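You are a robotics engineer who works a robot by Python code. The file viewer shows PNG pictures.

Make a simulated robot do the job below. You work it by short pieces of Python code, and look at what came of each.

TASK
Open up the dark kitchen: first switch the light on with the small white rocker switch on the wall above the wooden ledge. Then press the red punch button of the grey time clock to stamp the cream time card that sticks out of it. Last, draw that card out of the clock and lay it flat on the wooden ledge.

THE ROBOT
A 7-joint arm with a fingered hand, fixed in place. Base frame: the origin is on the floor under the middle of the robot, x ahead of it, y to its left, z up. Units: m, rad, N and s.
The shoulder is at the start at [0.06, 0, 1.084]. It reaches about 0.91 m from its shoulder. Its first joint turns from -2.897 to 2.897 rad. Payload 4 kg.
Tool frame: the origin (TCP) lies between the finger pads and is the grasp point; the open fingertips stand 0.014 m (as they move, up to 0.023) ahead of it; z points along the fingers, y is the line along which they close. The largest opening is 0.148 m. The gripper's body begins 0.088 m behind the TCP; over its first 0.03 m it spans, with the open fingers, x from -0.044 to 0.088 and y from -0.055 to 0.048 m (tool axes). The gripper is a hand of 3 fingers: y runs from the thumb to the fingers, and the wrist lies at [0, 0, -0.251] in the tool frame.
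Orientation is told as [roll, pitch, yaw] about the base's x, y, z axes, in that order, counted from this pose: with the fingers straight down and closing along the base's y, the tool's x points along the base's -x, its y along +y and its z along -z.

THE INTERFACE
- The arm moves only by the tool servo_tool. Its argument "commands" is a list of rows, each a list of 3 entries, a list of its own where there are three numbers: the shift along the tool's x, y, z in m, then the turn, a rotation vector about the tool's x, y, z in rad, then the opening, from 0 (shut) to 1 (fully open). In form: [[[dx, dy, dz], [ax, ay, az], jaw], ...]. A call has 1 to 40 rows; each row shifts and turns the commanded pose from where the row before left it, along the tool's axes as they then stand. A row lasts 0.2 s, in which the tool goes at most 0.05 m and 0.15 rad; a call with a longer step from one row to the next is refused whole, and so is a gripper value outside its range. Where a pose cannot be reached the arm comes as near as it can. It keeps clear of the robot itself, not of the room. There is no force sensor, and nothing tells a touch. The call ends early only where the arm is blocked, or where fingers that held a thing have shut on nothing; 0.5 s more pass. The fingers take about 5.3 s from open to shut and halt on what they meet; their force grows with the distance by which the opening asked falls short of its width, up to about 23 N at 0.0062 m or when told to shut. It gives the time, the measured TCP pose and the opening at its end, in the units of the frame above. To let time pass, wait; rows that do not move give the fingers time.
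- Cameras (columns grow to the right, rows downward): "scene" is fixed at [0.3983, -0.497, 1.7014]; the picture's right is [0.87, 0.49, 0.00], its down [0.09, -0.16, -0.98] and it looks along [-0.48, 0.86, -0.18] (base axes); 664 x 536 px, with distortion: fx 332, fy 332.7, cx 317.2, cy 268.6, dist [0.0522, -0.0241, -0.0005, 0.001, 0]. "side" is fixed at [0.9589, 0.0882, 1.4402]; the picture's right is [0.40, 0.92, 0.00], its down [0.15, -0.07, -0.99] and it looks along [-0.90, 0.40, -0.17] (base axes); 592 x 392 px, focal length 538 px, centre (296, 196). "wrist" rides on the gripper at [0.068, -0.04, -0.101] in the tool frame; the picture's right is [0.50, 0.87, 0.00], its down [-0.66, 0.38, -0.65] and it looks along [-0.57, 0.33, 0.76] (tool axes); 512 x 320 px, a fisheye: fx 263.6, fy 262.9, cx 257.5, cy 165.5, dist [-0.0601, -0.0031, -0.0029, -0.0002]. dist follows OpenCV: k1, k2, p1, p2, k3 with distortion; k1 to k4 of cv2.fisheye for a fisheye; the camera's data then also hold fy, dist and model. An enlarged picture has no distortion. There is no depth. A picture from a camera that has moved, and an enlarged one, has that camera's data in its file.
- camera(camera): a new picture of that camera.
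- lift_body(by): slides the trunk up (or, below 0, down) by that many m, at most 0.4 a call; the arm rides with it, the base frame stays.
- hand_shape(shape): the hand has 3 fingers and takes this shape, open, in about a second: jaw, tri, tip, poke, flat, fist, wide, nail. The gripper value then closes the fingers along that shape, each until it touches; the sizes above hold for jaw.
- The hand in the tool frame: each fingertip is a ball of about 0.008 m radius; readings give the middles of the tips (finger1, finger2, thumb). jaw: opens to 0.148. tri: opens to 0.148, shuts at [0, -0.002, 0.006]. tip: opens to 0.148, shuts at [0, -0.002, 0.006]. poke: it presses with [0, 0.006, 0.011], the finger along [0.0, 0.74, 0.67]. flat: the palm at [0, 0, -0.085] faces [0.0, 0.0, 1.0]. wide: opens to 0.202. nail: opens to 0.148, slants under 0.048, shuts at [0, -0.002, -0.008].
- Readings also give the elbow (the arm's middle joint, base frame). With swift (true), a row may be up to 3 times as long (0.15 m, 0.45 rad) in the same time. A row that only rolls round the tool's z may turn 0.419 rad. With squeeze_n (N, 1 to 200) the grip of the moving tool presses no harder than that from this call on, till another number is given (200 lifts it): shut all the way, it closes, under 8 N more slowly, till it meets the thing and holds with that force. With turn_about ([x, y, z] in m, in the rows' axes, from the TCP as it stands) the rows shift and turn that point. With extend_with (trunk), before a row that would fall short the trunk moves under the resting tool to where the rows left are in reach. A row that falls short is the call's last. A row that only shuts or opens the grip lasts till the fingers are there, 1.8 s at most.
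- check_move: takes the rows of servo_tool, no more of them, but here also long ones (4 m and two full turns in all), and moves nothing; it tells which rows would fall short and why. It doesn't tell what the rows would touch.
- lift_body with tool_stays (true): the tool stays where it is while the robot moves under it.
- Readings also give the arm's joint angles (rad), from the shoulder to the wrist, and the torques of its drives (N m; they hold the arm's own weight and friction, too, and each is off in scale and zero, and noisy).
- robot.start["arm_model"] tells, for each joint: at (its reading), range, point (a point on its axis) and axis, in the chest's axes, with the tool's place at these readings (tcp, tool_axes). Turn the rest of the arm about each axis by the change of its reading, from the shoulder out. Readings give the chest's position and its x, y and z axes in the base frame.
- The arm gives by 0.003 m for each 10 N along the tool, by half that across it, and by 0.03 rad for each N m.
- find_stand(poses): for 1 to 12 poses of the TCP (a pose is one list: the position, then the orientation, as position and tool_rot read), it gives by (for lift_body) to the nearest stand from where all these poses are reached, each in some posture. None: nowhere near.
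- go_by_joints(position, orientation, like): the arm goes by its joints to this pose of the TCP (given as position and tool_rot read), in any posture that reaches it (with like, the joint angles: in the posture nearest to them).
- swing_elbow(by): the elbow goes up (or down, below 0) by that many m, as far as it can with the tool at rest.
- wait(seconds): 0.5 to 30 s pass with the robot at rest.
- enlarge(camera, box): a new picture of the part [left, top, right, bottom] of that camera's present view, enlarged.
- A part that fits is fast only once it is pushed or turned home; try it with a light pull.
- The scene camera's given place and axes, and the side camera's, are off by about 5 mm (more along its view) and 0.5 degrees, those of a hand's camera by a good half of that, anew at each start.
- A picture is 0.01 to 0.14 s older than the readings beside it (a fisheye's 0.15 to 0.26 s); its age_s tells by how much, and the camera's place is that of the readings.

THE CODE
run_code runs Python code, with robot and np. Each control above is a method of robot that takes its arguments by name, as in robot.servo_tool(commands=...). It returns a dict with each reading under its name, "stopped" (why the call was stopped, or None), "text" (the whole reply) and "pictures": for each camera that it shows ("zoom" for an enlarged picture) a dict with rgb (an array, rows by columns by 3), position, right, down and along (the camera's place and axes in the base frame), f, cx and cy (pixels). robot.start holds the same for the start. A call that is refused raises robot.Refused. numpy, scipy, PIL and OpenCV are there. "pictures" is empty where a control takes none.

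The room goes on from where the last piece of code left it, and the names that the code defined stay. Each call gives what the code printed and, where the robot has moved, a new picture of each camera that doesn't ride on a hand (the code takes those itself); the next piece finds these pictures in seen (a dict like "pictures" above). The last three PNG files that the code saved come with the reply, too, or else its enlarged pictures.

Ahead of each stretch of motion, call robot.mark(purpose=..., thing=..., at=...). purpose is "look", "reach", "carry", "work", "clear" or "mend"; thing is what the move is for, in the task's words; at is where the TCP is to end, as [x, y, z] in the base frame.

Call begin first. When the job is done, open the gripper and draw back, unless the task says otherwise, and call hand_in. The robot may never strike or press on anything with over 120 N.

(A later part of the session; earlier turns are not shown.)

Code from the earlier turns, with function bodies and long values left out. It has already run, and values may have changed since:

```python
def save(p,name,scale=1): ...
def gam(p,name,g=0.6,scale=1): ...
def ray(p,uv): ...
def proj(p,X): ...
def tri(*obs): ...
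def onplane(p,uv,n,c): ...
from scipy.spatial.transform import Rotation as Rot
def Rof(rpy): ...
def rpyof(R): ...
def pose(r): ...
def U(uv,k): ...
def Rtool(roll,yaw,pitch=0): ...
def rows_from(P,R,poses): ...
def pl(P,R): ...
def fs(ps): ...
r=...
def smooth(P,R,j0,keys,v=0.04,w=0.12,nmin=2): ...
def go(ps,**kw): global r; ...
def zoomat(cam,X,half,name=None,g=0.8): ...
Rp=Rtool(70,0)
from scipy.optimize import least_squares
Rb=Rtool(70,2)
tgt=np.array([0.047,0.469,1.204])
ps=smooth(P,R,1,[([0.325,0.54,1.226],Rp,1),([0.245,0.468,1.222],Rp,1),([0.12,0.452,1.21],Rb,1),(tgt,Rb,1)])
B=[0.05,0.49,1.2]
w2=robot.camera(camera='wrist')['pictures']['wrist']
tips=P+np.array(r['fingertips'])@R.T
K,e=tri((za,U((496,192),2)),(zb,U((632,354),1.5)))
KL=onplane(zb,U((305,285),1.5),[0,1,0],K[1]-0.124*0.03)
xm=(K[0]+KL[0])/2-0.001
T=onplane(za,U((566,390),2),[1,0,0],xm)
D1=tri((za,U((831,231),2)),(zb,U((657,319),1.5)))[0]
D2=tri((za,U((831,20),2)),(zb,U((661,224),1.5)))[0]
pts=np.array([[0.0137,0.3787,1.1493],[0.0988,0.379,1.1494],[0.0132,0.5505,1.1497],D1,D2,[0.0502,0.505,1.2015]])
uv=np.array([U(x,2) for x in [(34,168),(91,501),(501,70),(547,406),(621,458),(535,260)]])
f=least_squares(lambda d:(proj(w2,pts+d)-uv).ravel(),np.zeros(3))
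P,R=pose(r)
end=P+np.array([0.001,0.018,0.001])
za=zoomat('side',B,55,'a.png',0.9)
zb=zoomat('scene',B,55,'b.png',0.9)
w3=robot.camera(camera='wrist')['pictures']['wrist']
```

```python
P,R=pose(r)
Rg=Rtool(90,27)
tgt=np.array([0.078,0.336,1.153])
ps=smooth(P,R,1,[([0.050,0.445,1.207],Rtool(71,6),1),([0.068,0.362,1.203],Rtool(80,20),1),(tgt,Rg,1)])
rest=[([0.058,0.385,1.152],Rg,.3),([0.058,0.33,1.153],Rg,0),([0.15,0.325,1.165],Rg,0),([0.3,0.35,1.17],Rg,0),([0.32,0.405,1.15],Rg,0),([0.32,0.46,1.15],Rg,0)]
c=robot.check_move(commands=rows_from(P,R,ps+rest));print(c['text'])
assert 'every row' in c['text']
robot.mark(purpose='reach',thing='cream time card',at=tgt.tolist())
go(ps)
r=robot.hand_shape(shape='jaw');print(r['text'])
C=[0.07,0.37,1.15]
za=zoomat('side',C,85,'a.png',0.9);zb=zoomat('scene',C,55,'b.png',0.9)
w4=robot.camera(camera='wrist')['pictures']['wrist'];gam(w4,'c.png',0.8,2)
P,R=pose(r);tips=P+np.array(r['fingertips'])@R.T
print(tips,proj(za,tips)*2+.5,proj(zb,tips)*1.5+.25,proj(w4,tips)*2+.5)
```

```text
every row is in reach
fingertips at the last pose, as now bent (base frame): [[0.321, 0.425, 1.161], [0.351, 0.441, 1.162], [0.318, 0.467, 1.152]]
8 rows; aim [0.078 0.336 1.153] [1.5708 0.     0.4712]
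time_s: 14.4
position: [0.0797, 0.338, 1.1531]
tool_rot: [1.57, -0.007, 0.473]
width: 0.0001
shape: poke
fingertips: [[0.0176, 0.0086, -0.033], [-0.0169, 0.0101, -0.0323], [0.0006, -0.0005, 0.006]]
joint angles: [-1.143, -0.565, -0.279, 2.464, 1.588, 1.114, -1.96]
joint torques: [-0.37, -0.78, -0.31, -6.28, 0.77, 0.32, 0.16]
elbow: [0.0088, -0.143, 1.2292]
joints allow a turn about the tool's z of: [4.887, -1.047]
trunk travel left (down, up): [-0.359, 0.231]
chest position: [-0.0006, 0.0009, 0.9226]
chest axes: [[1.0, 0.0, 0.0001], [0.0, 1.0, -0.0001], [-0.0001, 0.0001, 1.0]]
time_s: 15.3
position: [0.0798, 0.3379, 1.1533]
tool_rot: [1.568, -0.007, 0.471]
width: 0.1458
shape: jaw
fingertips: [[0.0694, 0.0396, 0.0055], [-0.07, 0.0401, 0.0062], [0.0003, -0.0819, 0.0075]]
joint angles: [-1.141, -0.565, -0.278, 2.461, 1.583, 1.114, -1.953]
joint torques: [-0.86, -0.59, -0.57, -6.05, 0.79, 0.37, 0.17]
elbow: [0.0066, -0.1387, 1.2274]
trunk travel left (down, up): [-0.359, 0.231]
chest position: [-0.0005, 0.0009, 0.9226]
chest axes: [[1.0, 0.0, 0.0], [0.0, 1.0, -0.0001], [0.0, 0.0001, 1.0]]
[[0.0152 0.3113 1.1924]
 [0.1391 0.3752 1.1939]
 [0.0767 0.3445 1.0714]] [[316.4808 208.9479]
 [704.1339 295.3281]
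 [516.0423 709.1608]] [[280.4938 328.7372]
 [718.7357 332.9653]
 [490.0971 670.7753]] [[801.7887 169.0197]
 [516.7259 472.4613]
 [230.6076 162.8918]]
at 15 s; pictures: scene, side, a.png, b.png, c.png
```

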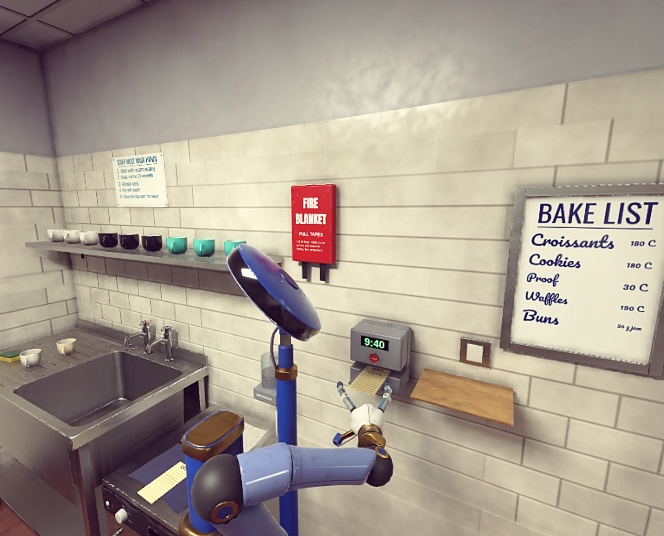

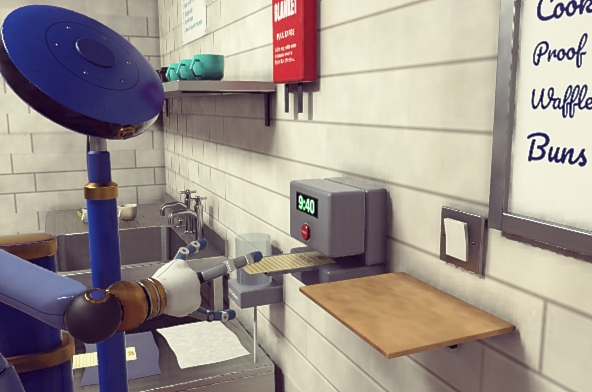

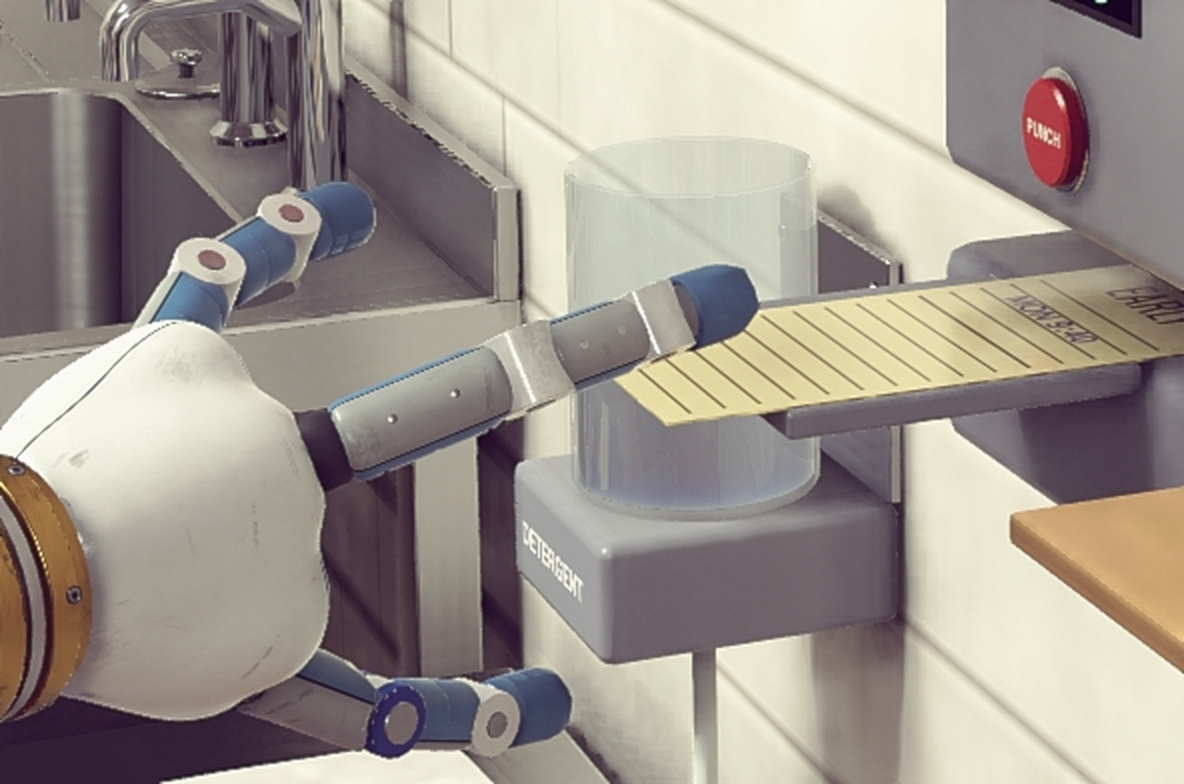

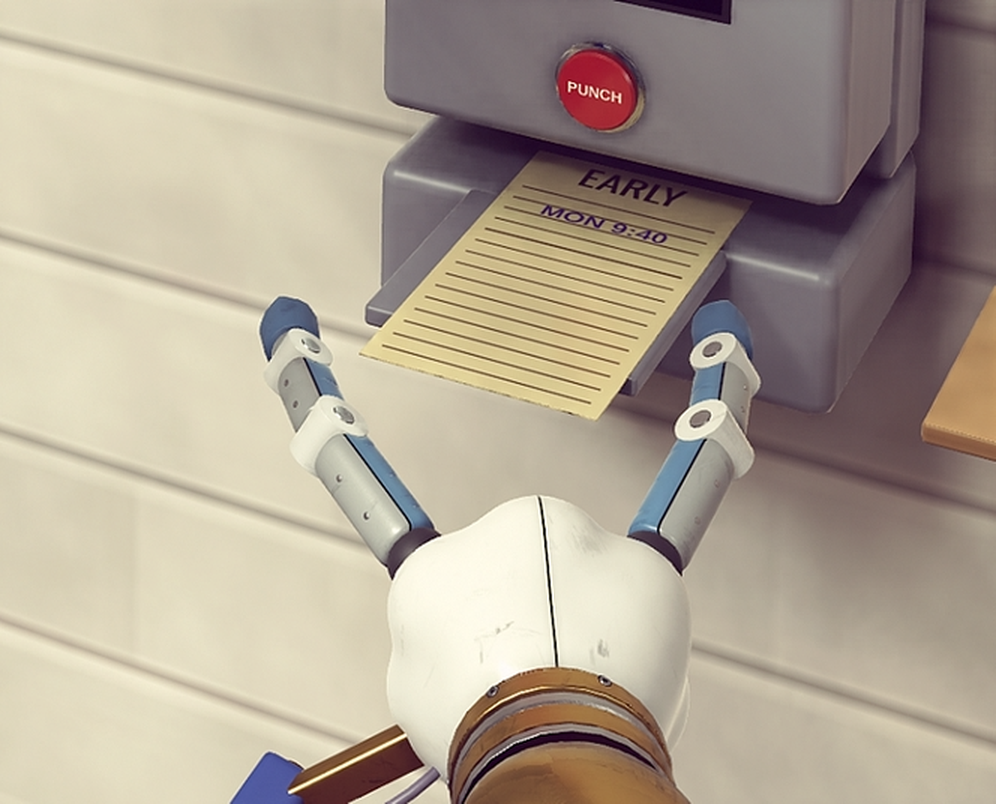

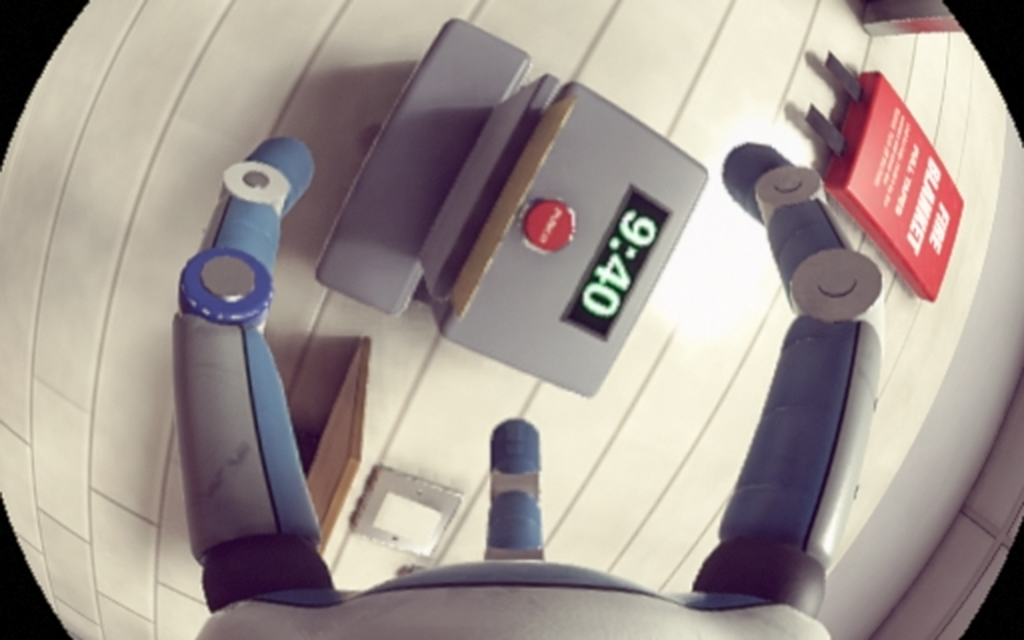

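```python
za=zoomat('side',C,85,'a.png',0.9);zb=zoomat('scene',C,55,'b.png',0.9)
F1,e1=tri((za,U((343,215),2)),(zb,U((289,325),1.5)));F2,e2=tri((za,U((721,303),2)),(zb,U((721,330),1.5)))
print(F1,e1,F1-tips[0],F2,e2,F2-tips[1])
Th=onplane(za,U((537,703),2),[1,0,0],(F1[0]+F2[0])/2);print(Th,Th-tips[2])
print('bias',(F1+F2+Th)/3-tips.mean(0))
print('card fr',tri((za,U((666,425),2)),(zb,U((596,419),1.5))),'tray',tri((za,U((788,438),2)),(zb,U((632,396),1.5))))
print('ledge',tri((za,U((1010,514),2)),(zb,U((921,429),1.5))),onplane(za,U((1010,540),2),[1,0,0],0.1923))
```

```text
[0.0148 0.3184 1.19  ] [0.00010107953986549265, 0.00010107953986561643] [-0.0004  0.0072 -0.0024] [0.1383 0.3799 1.1918] [0.0005596946679105211, 0.0005596946679102914] [-0.0007  0.0048 -0.0021]
[0.0766 0.3502 1.072 ] [-0.0002  0.0057  0.0007]
bias [-0.0004  0.0059 -0.0013]
card fr (array([0.098 , 0.3791, 1.1493]), [0.0003275592873528471, 0.00032755928735284215]) tray (array([0.0995, 0.4111, 1.1418]), [4.433728400160646e-05, 4.4337284001604764e-05])
ledge (array([0.1914, 0.4317, 1.1471]), [0.0008661981397825651, 0.0008661981397826929]) [0.1923 0.4317 1.1418]
at 15 s; pictures: a.png, b.png
```

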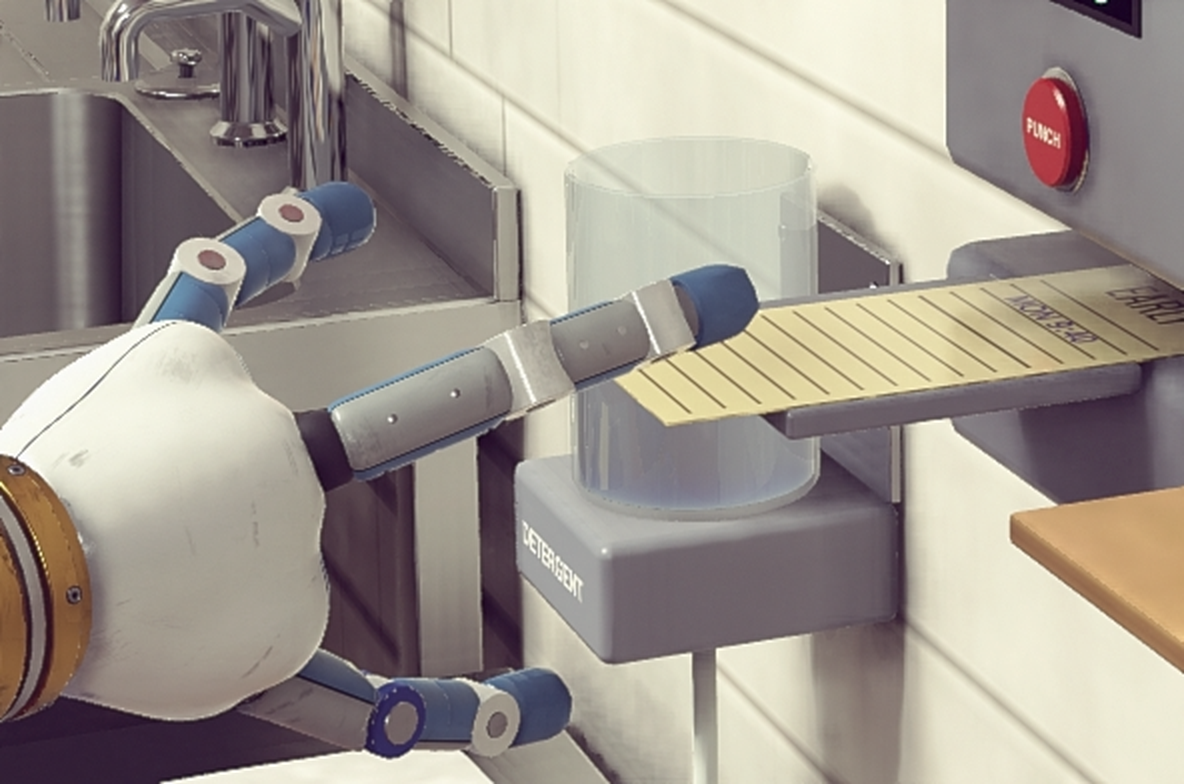

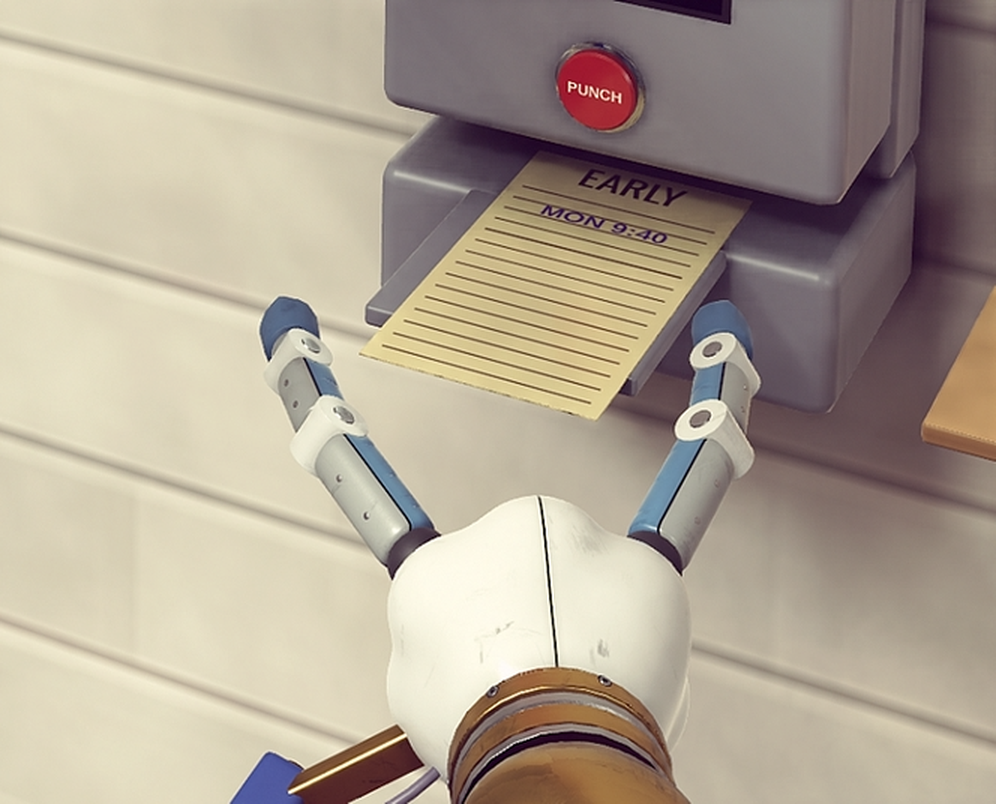

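```python
P,R=pose(r)
G=np.array([0.059,0.383,1.153])
n=16
ks=np.sin(np.linspace(0,np.pi/2,n+1)[1:])
ps=[(P+(G-P)*k,Rg,1-0.72*min(1,(i+1)/(n-2))) for i,k in enumerate(ks)]
robot.mark(purpose='reach',thing='cream time card',at=G.tolist())
go(ps)
C=[0.06,0.39,1.15]
za=zoomat('side',C,50,'a.png',0.9);zb=zoomat('scene',C,45,'b.png',0.9)
w5=robot.camera(camera='wrist')['pictures']['wrist'];gam(w5,'c.png',0.8,2)
P,R=pose(r);tips=P+np.array(r['fingertips'])@R.T
print(tips,proj(za,tips)*2+.5,proj(zb,tips)*1.5+.25,proj(w5,tips)*2+.5)
```

```text
16 rows; aim [0.059 0.383 1.153] [1.5708 0.     0.4712]
time_s: 19.0
position: [0.0581, 0.3833, 1.1524]
tool_rot: [1.574, 0.001, 0.469]
width: 0.0403
shape: jaw
fingertips: [[0.0236, 0.0137, 0.0058], [-0.0248, 0.0146, 0.006], [-0.0005, -0.0292, 0.0055]]
joint angles: [-1.185, -0.469, -0.162, 2.424, 1.747, 1.025, -2.03]
joint torques: [-0.94, -2.4, -0.6, -5.96, 0.79, 0.38, 0.13]
elbow: [0.0187, -0.113, 1.2409]
joints allow a turn about the tool's z of: [5.061, -0.873]
trunk travel left (down, up): [-0.359, 0.231]
chest position: [-0.0005, 0.0009, 0.9226]
chest axes: [[1.0, 0.0, 0.0], [0.0, 1.0, -0.0001], [0.0, 0.0001, 1.0]]
[[0.0345 0.3778 1.1661]
 [0.0775 0.3998 1.167 ]
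 [0.056  0.3885 1.1232]] [[471.6247 265.0021]
 [695.544  314.5584]
 [584.208  557.2974]] [[397.9334 350.4222]
 [573.9516 351.2453]
 [481.6136 494.5303]] [[615.7403 248.4072]
 [518.0312 373.298 ]
 [410.5477 247.7112]]
at 19 s; pictures: scene, side, a.png, b.png, c.png
```

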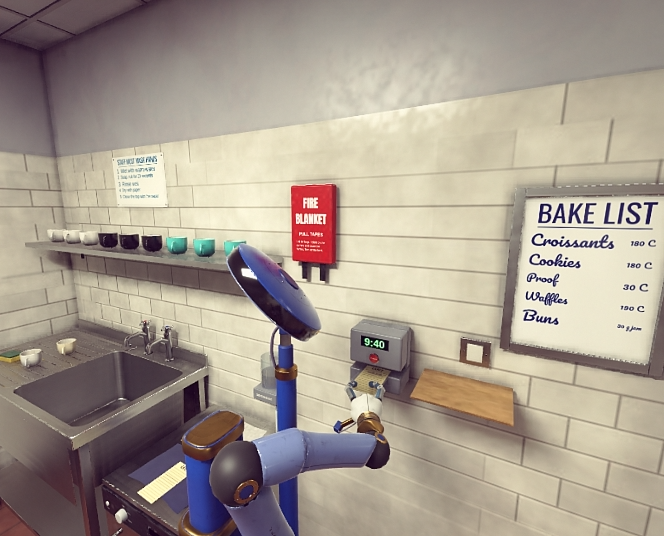

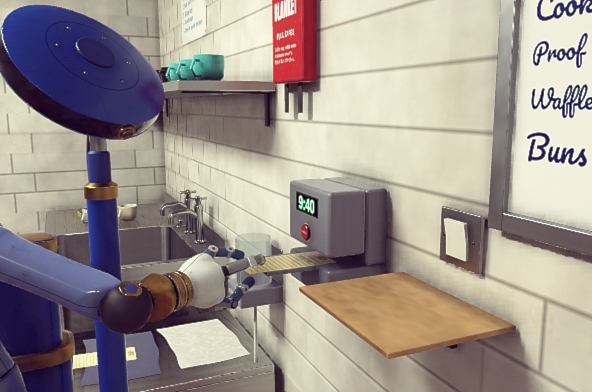

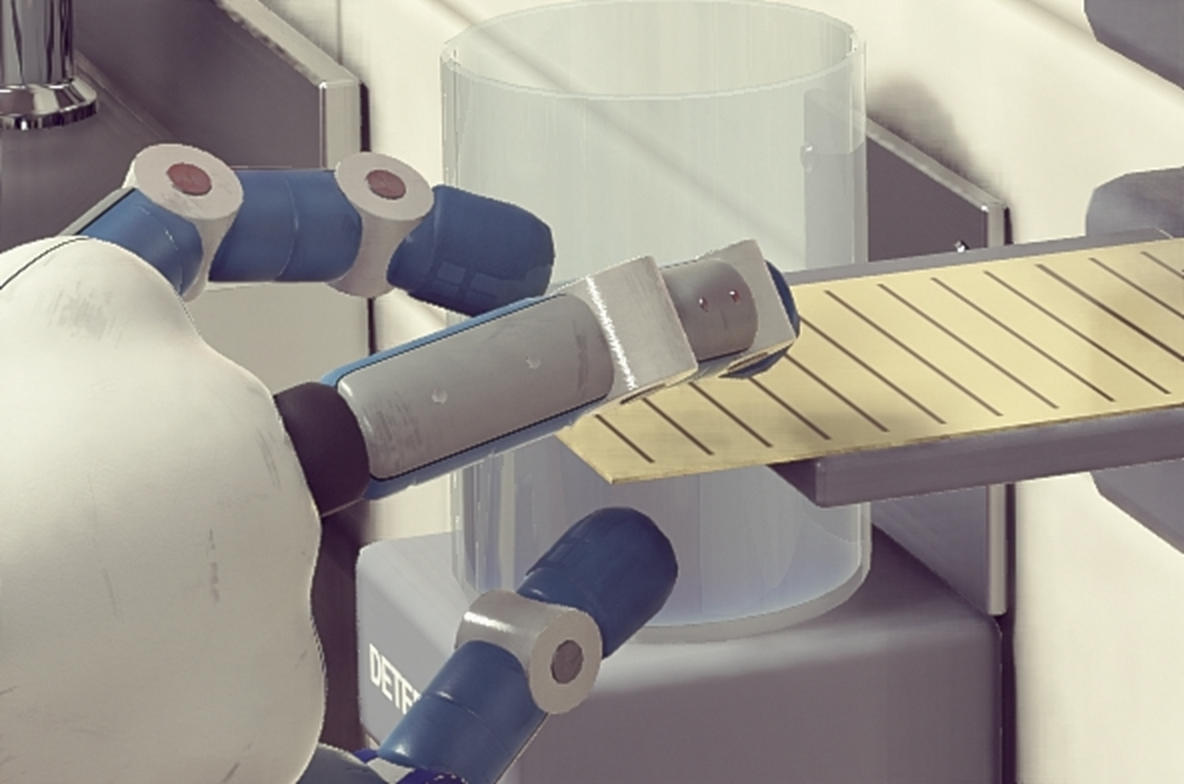

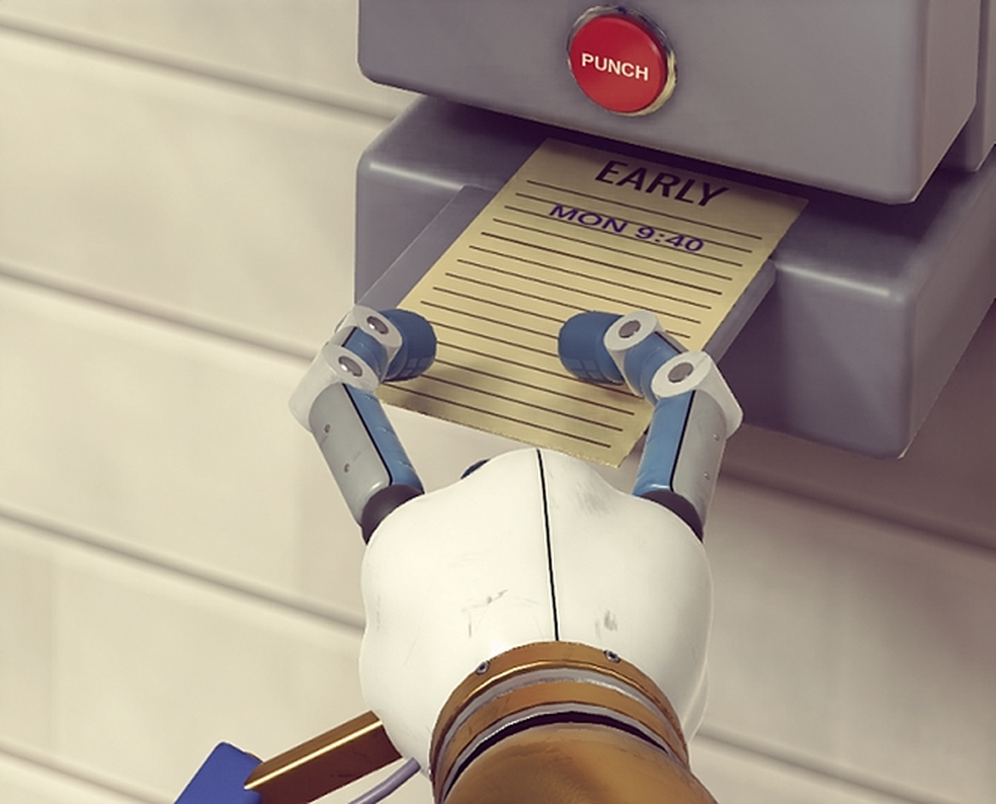

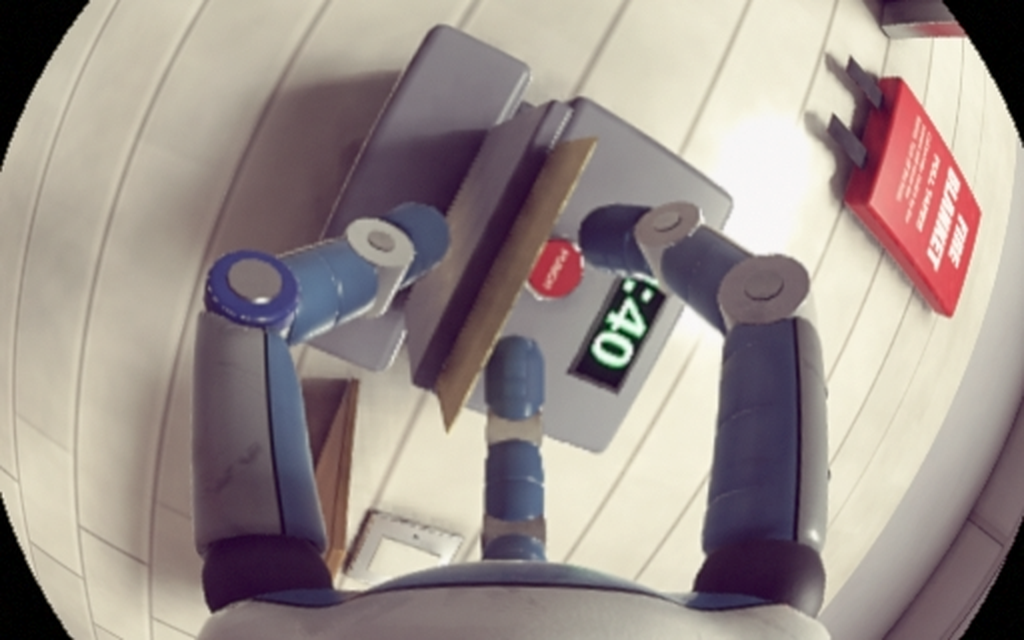

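```python
robot.mark(purpose='reach',thing='cream time card',at=G.tolist())
r=robot.servo_tool(commands=[[[0,0.0006,0],[0,0,0],0.2],[[0,0,0],[0,0,0],0]]);print(r['text'])
za=zoomat('side',[0.06,0.44,1.15],75,'a.png',0.9);zb=zoomat('scene',C,45,'b.png',0.9)
w6=robot.camera(camera='wrist')['pictures']['wrist'];gam(w6,'c.png',0.8,2)
```

```text
time_s: 21.3
position: [0.0591, 0.3822, 1.1523]
tool_rot: [1.574, 0.001, 0.469]
width: 0.0004
shape: jaw
fingertips: [[0.005, 0.004, 0.0045], [-0.0051, 0.0031, 0.0054], [-0.0007, -0.0072, 0.0047]]
joint angles: [-1.185, -0.471, -0.161, 2.423, 1.747, 1.023, -2.026]
joint torques: [-0.69, -1.86, -0.96, -6.13, 0.75, 0.46, 0.15]
elbow: [0.0187, -0.113, 1.2409]
joints allow a turn about the tool's z of: [5.061, -0.873]
trunk travel left (down, up): [-0.359, 0.231]
chest position: [-0.0005, 0.0009, 0.9226]
chest axes: [[1.0, 0.0, 0.0], [0.0, 1.0, -0.0001], [0.0, 0.0001, 1.0]]
at 21 s; pictures: scene, side, a.png, b.png, c.png
```

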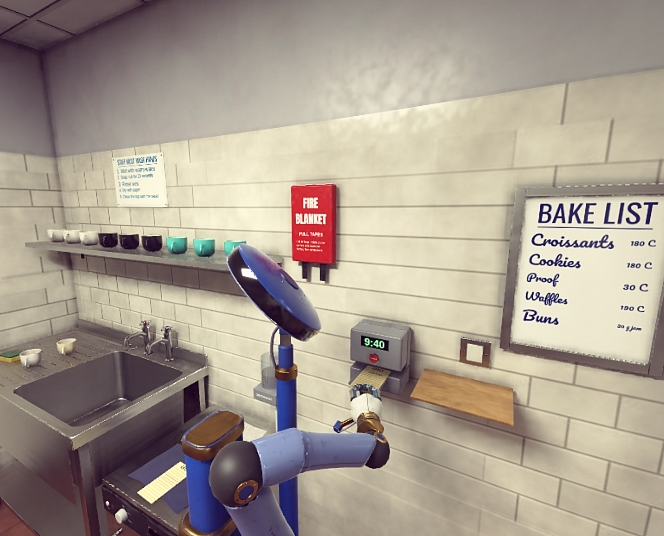

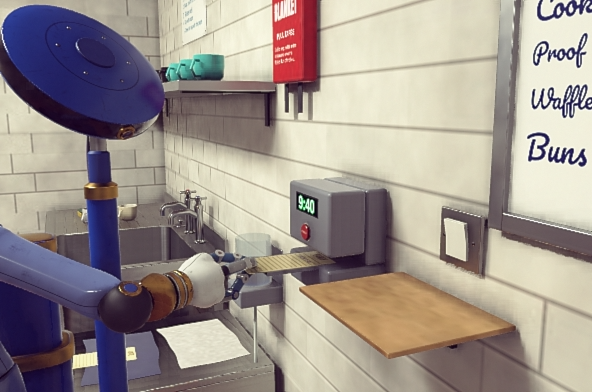

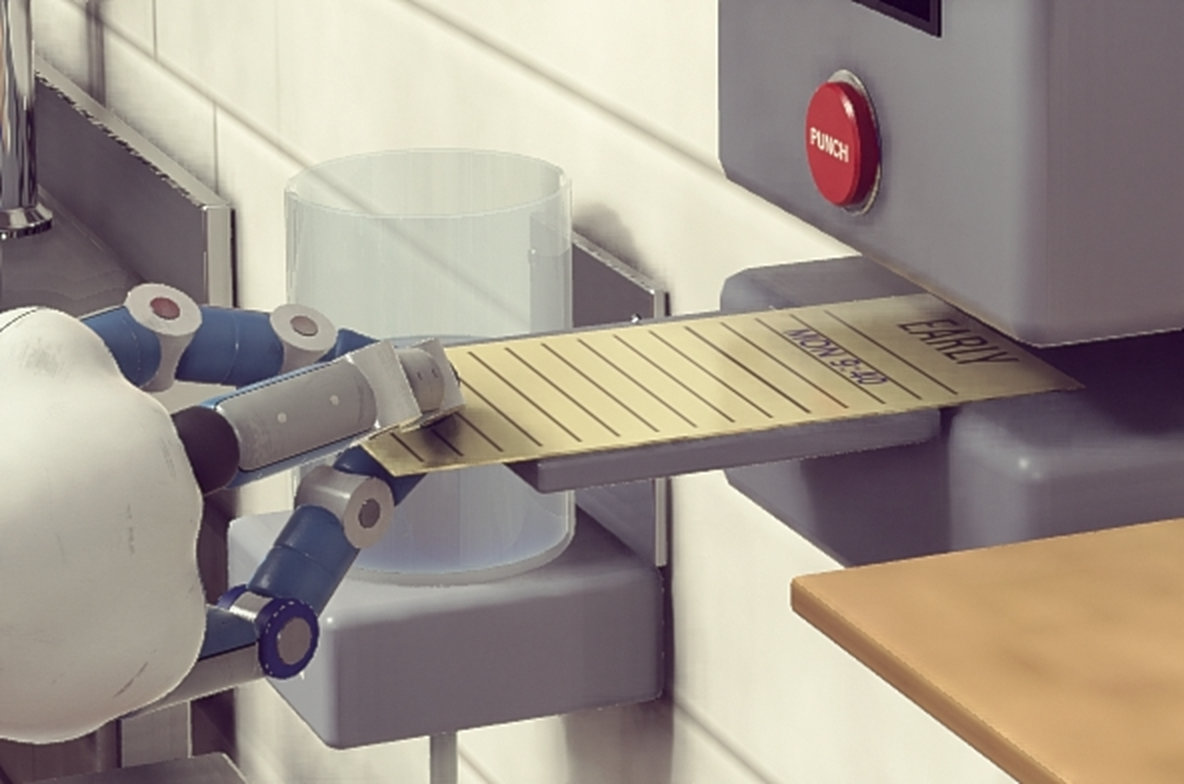

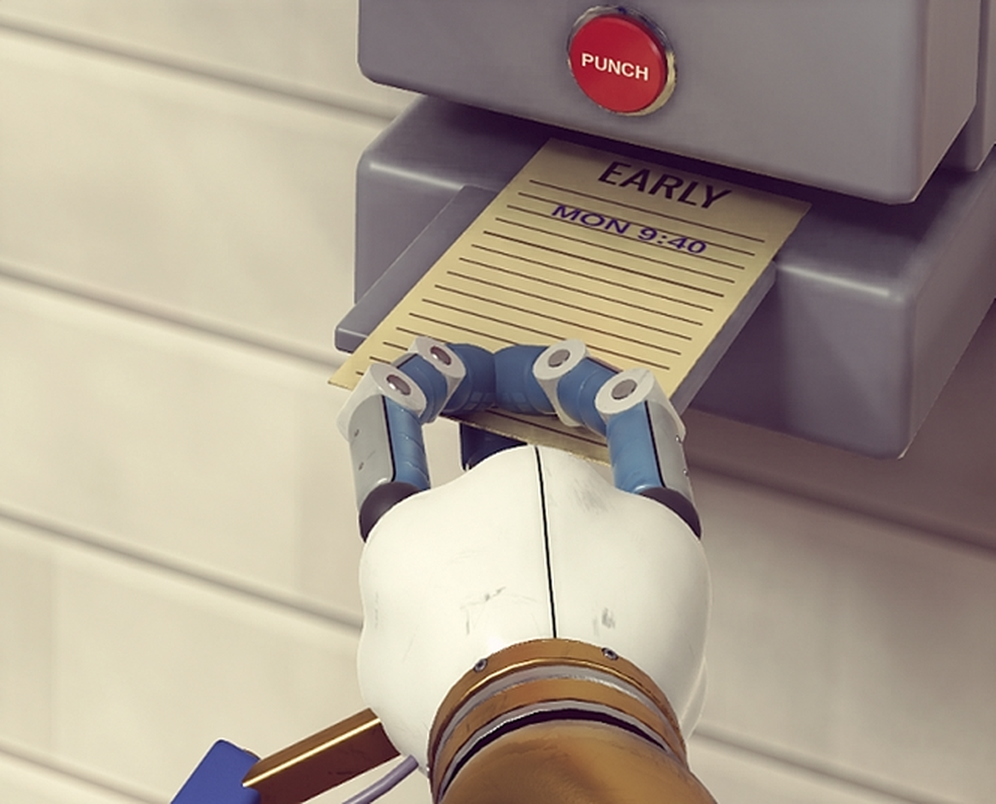

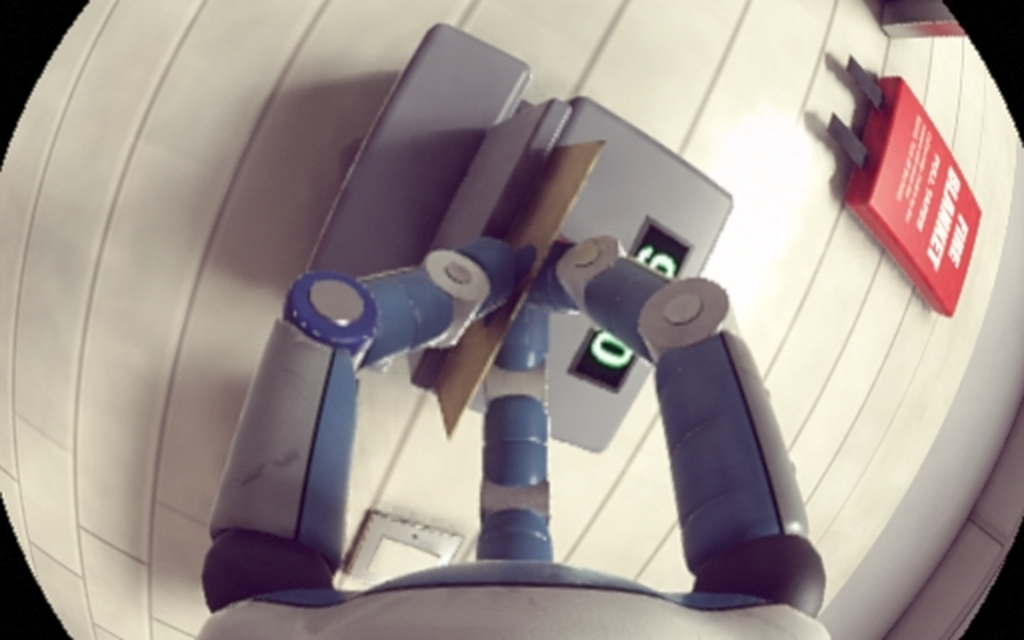

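```python
P,R=pose(r)
tgt=P+np.array([0.008,-0.058,0.014])
ps=smooth(P,R,0,[(P+np.array([0,-0.04,0.003]),R,0),(tgt,R,0)],v=0.013)
robot.mark(purpose='work',thing='cream time card',at=tgt.tolist())
go(ps)
za=zoomat('side',[0.06,0.41,1.16],75,'a.png',0.9);zb=zoomat('scene',[0.06,0.40,1.16],45,'b.png',0.9)
w7=robot.camera(camera='wrist')['pictures']['wrist'];gam(w7,'c.png',0.8,2)
```

```text
7 rows; aim [0.0671 0.3242 1.1663] [1.574 0.001 0.469]
time_s: 23.1
position: [0.0661, 0.3237, 1.1679]
tool_rot: [1.574, 0.001, 0.469]
width: 0.0004
shape: jaw
fingertips: [[0.005, 0.004, 0.0045], [-0.0051, 0.0031, 0.0054], [-0.0007, -0.0072, 0.0047]]
joint angles: [-1.141, -0.651, -0.251, 2.461, 1.555, 1.082, -1.855]
joint torques: [-0.91, 0.84, -0.53, -6.25, 0.85, 0.29, 0.12]
elbow: [-0.0055, -0.1657, 1.2113]
joints allow a turn about the tool's z of: [4.712, -1.047]
trunk travel left (down, up): [-0.359, 0.231]
chest position: [-0.0006, 0.0009, 0.9227]
chest axes: [[1.0, 0.0, 0.0001], [0.0, 1.0, -0.0001], [-0.0001, 0.0001, 1.0]]
at 23 s; pictures: scene, side, a.png, b.png, c.png
```

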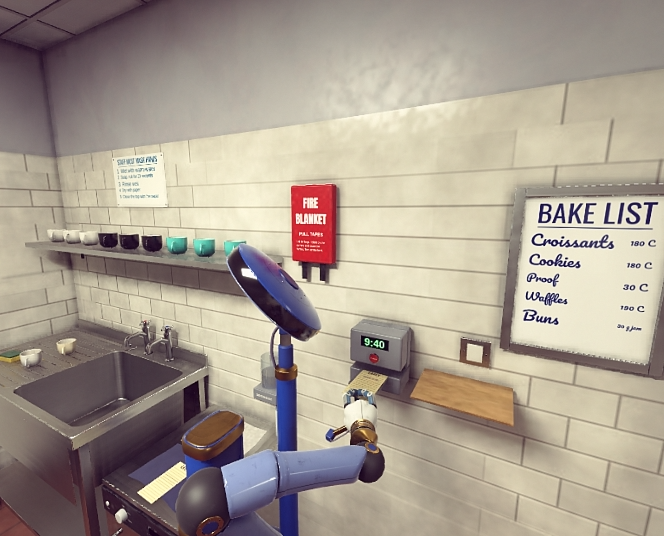

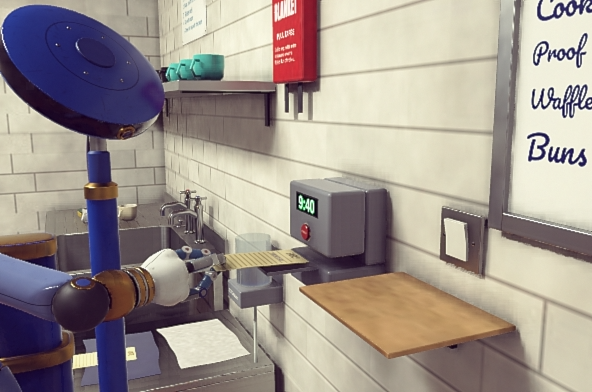

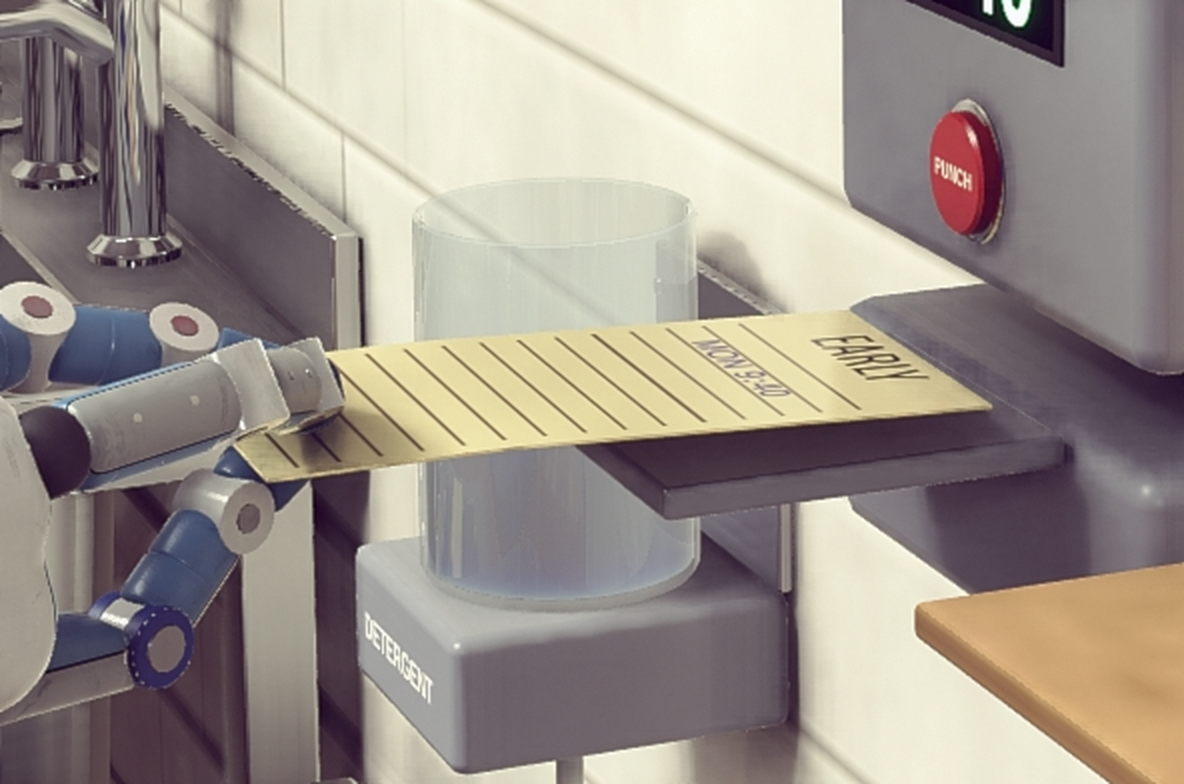

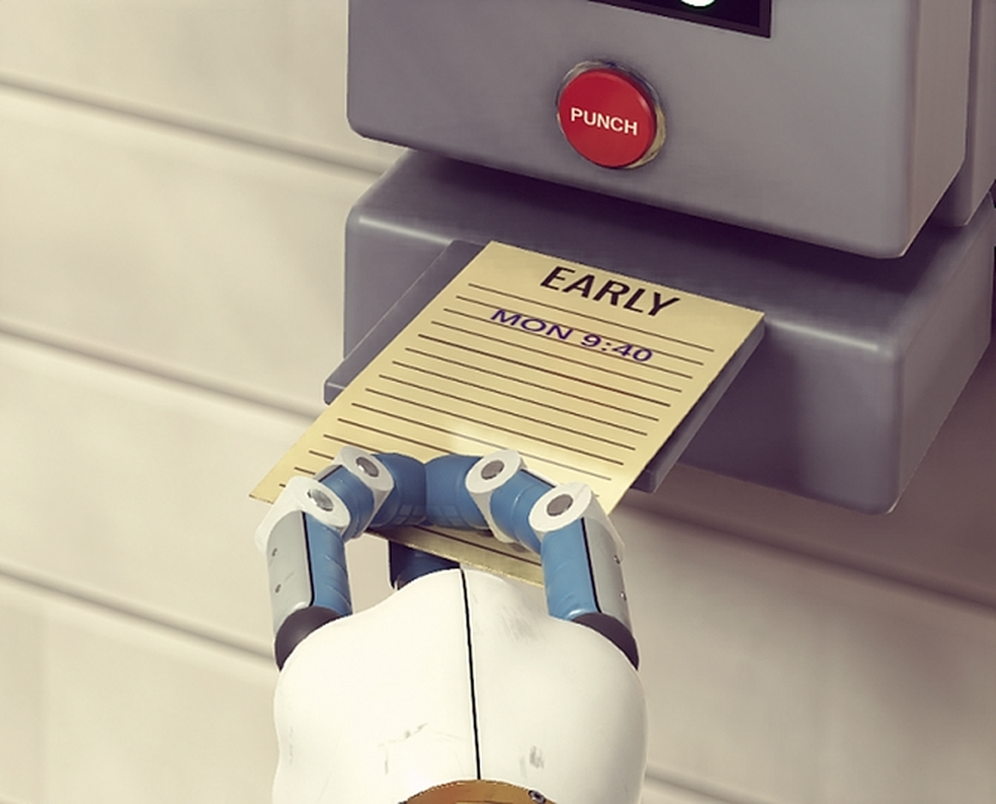

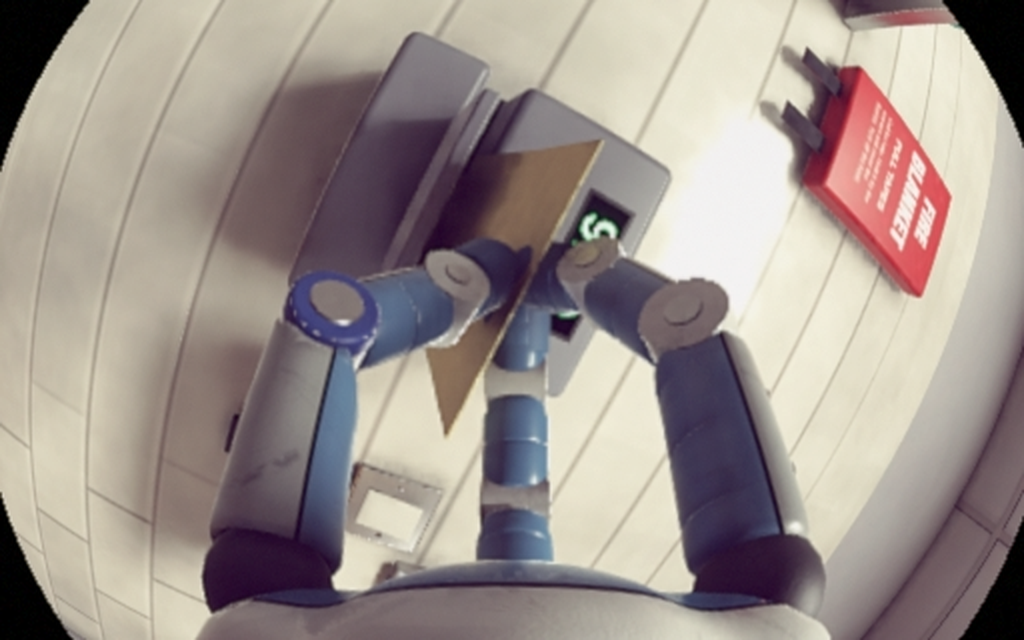

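```python
BR,e1=tri((za,U((992,407),2)),(zb,U((764,312),1.5)));BL,e2=tri((za,U((849,309),2)),(zb,U((492,241),1.5)))
print(BR,e1,BL,e2)
P,R=pose(r)
bias=np.array([0,0.006,-0.001])
Gc=P+bias+R@np.array([0,-0.002,0.005])
nrm=np.cross(BR-Gc,BL-Gc);nrm/=np.linalg.norm(nrm);print(Gc,nrm)
assert nrm[2]>0.99
fix=np.cross(nrm,[0,0,1])
Rc=Rot.from_rotvec(fix*0.8).as_matrix()@R
print(rpyof(Rc))
tgt=np.array([0.32,0.402,1.163])
ps=smooth(P,R,0,[([0.13,0.322,1.178],Rc,0),([0.24,0.345,1.182],Rc,0),([0.305,0.388,1.176],Rc,0),(tgt,Rc,0)],v=0.028)
robot.mark(purpose='carry',thing='cream time card',at=[0.32,0.406,1.152])
go(ps)
L=[0.32,0.49,1.155]
za=zoomat('side',L,105,'a.png',0.9);zb=zoomat('scene',L,60,'b.png',0.9)
w8=robot.camera(camera='wrist')['pictures']['wrist'];gam(w8,'c.png',0.8,2)
P,R=pose(r);tips=P+np.array(r['fingertips'])@R.T
print(tips,proj(za,tips)*2+.5,proj(zb,tips)*1.5+.25,proj(w8,tips)*2+.5)
```

```text
[0.1064 0.4895 1.1604] [8.92435863288979e-05, 8.924358632851987e-05] [0.0212 0.4898 1.1619] [0.0005859118783860915, 0.0005859118783860454]
[0.0638 0.3342 1.1649] [0.0172 0.0241 0.9996]
[ 1.585  -0.02    0.4689]
12 rows; aim [0.32  0.402 1.163] [ 1.585  -0.02    0.4689]
time_s: 25.9
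position: [0.3207, 0.4037, 1.1625]
tool_rot: [1.58, -0.017, 0.474]
width: 0.0004
shape: jaw
fingertips: [[0.005, 0.004, 0.0045], [-0.0051, 0.0031, 0.0054], [-0.0007, -0.0072, 0.0047]]
joint angles: [-1.079, 0.257, -0.749, 1.751, 1.696, 1.758, -1.957]
joint torques: [-0.61, -11.51, -1.87, -5.22, 0.94, 0.31, 0.11]
elbow: [0.1357, 0.0852, 1.2441]
joints allow a turn about the tool's z of: [4.887, -1.047]
trunk travel left (down, up): [-0.359, 0.231]
chest position: [-0.0004, 0.0009, 0.9221]
chest axes: [[1.0, 0.0, -0.0001], [0.0, 1.0, -0.0001], [0.0001, 0.0001, 1.0]]
[[0.3142 0.4054 1.1665]
 [0.3227 0.4108 1.1657]
 [0.3193 0.4083 1.1554]] [[291.6882 393.1418]
 [326.7824 404.2856]
 [311.1841 440.9542]] [[458.8421 492.1553]
 [489.0898 493.2336]
 [474.2559 522.8154]] [[536.8638 285.4066]
 [513.5212 309.2493]
 [486.312  282.9273]]
at 26 s; pictures: scene, side, a.png, b.png, c.png
```

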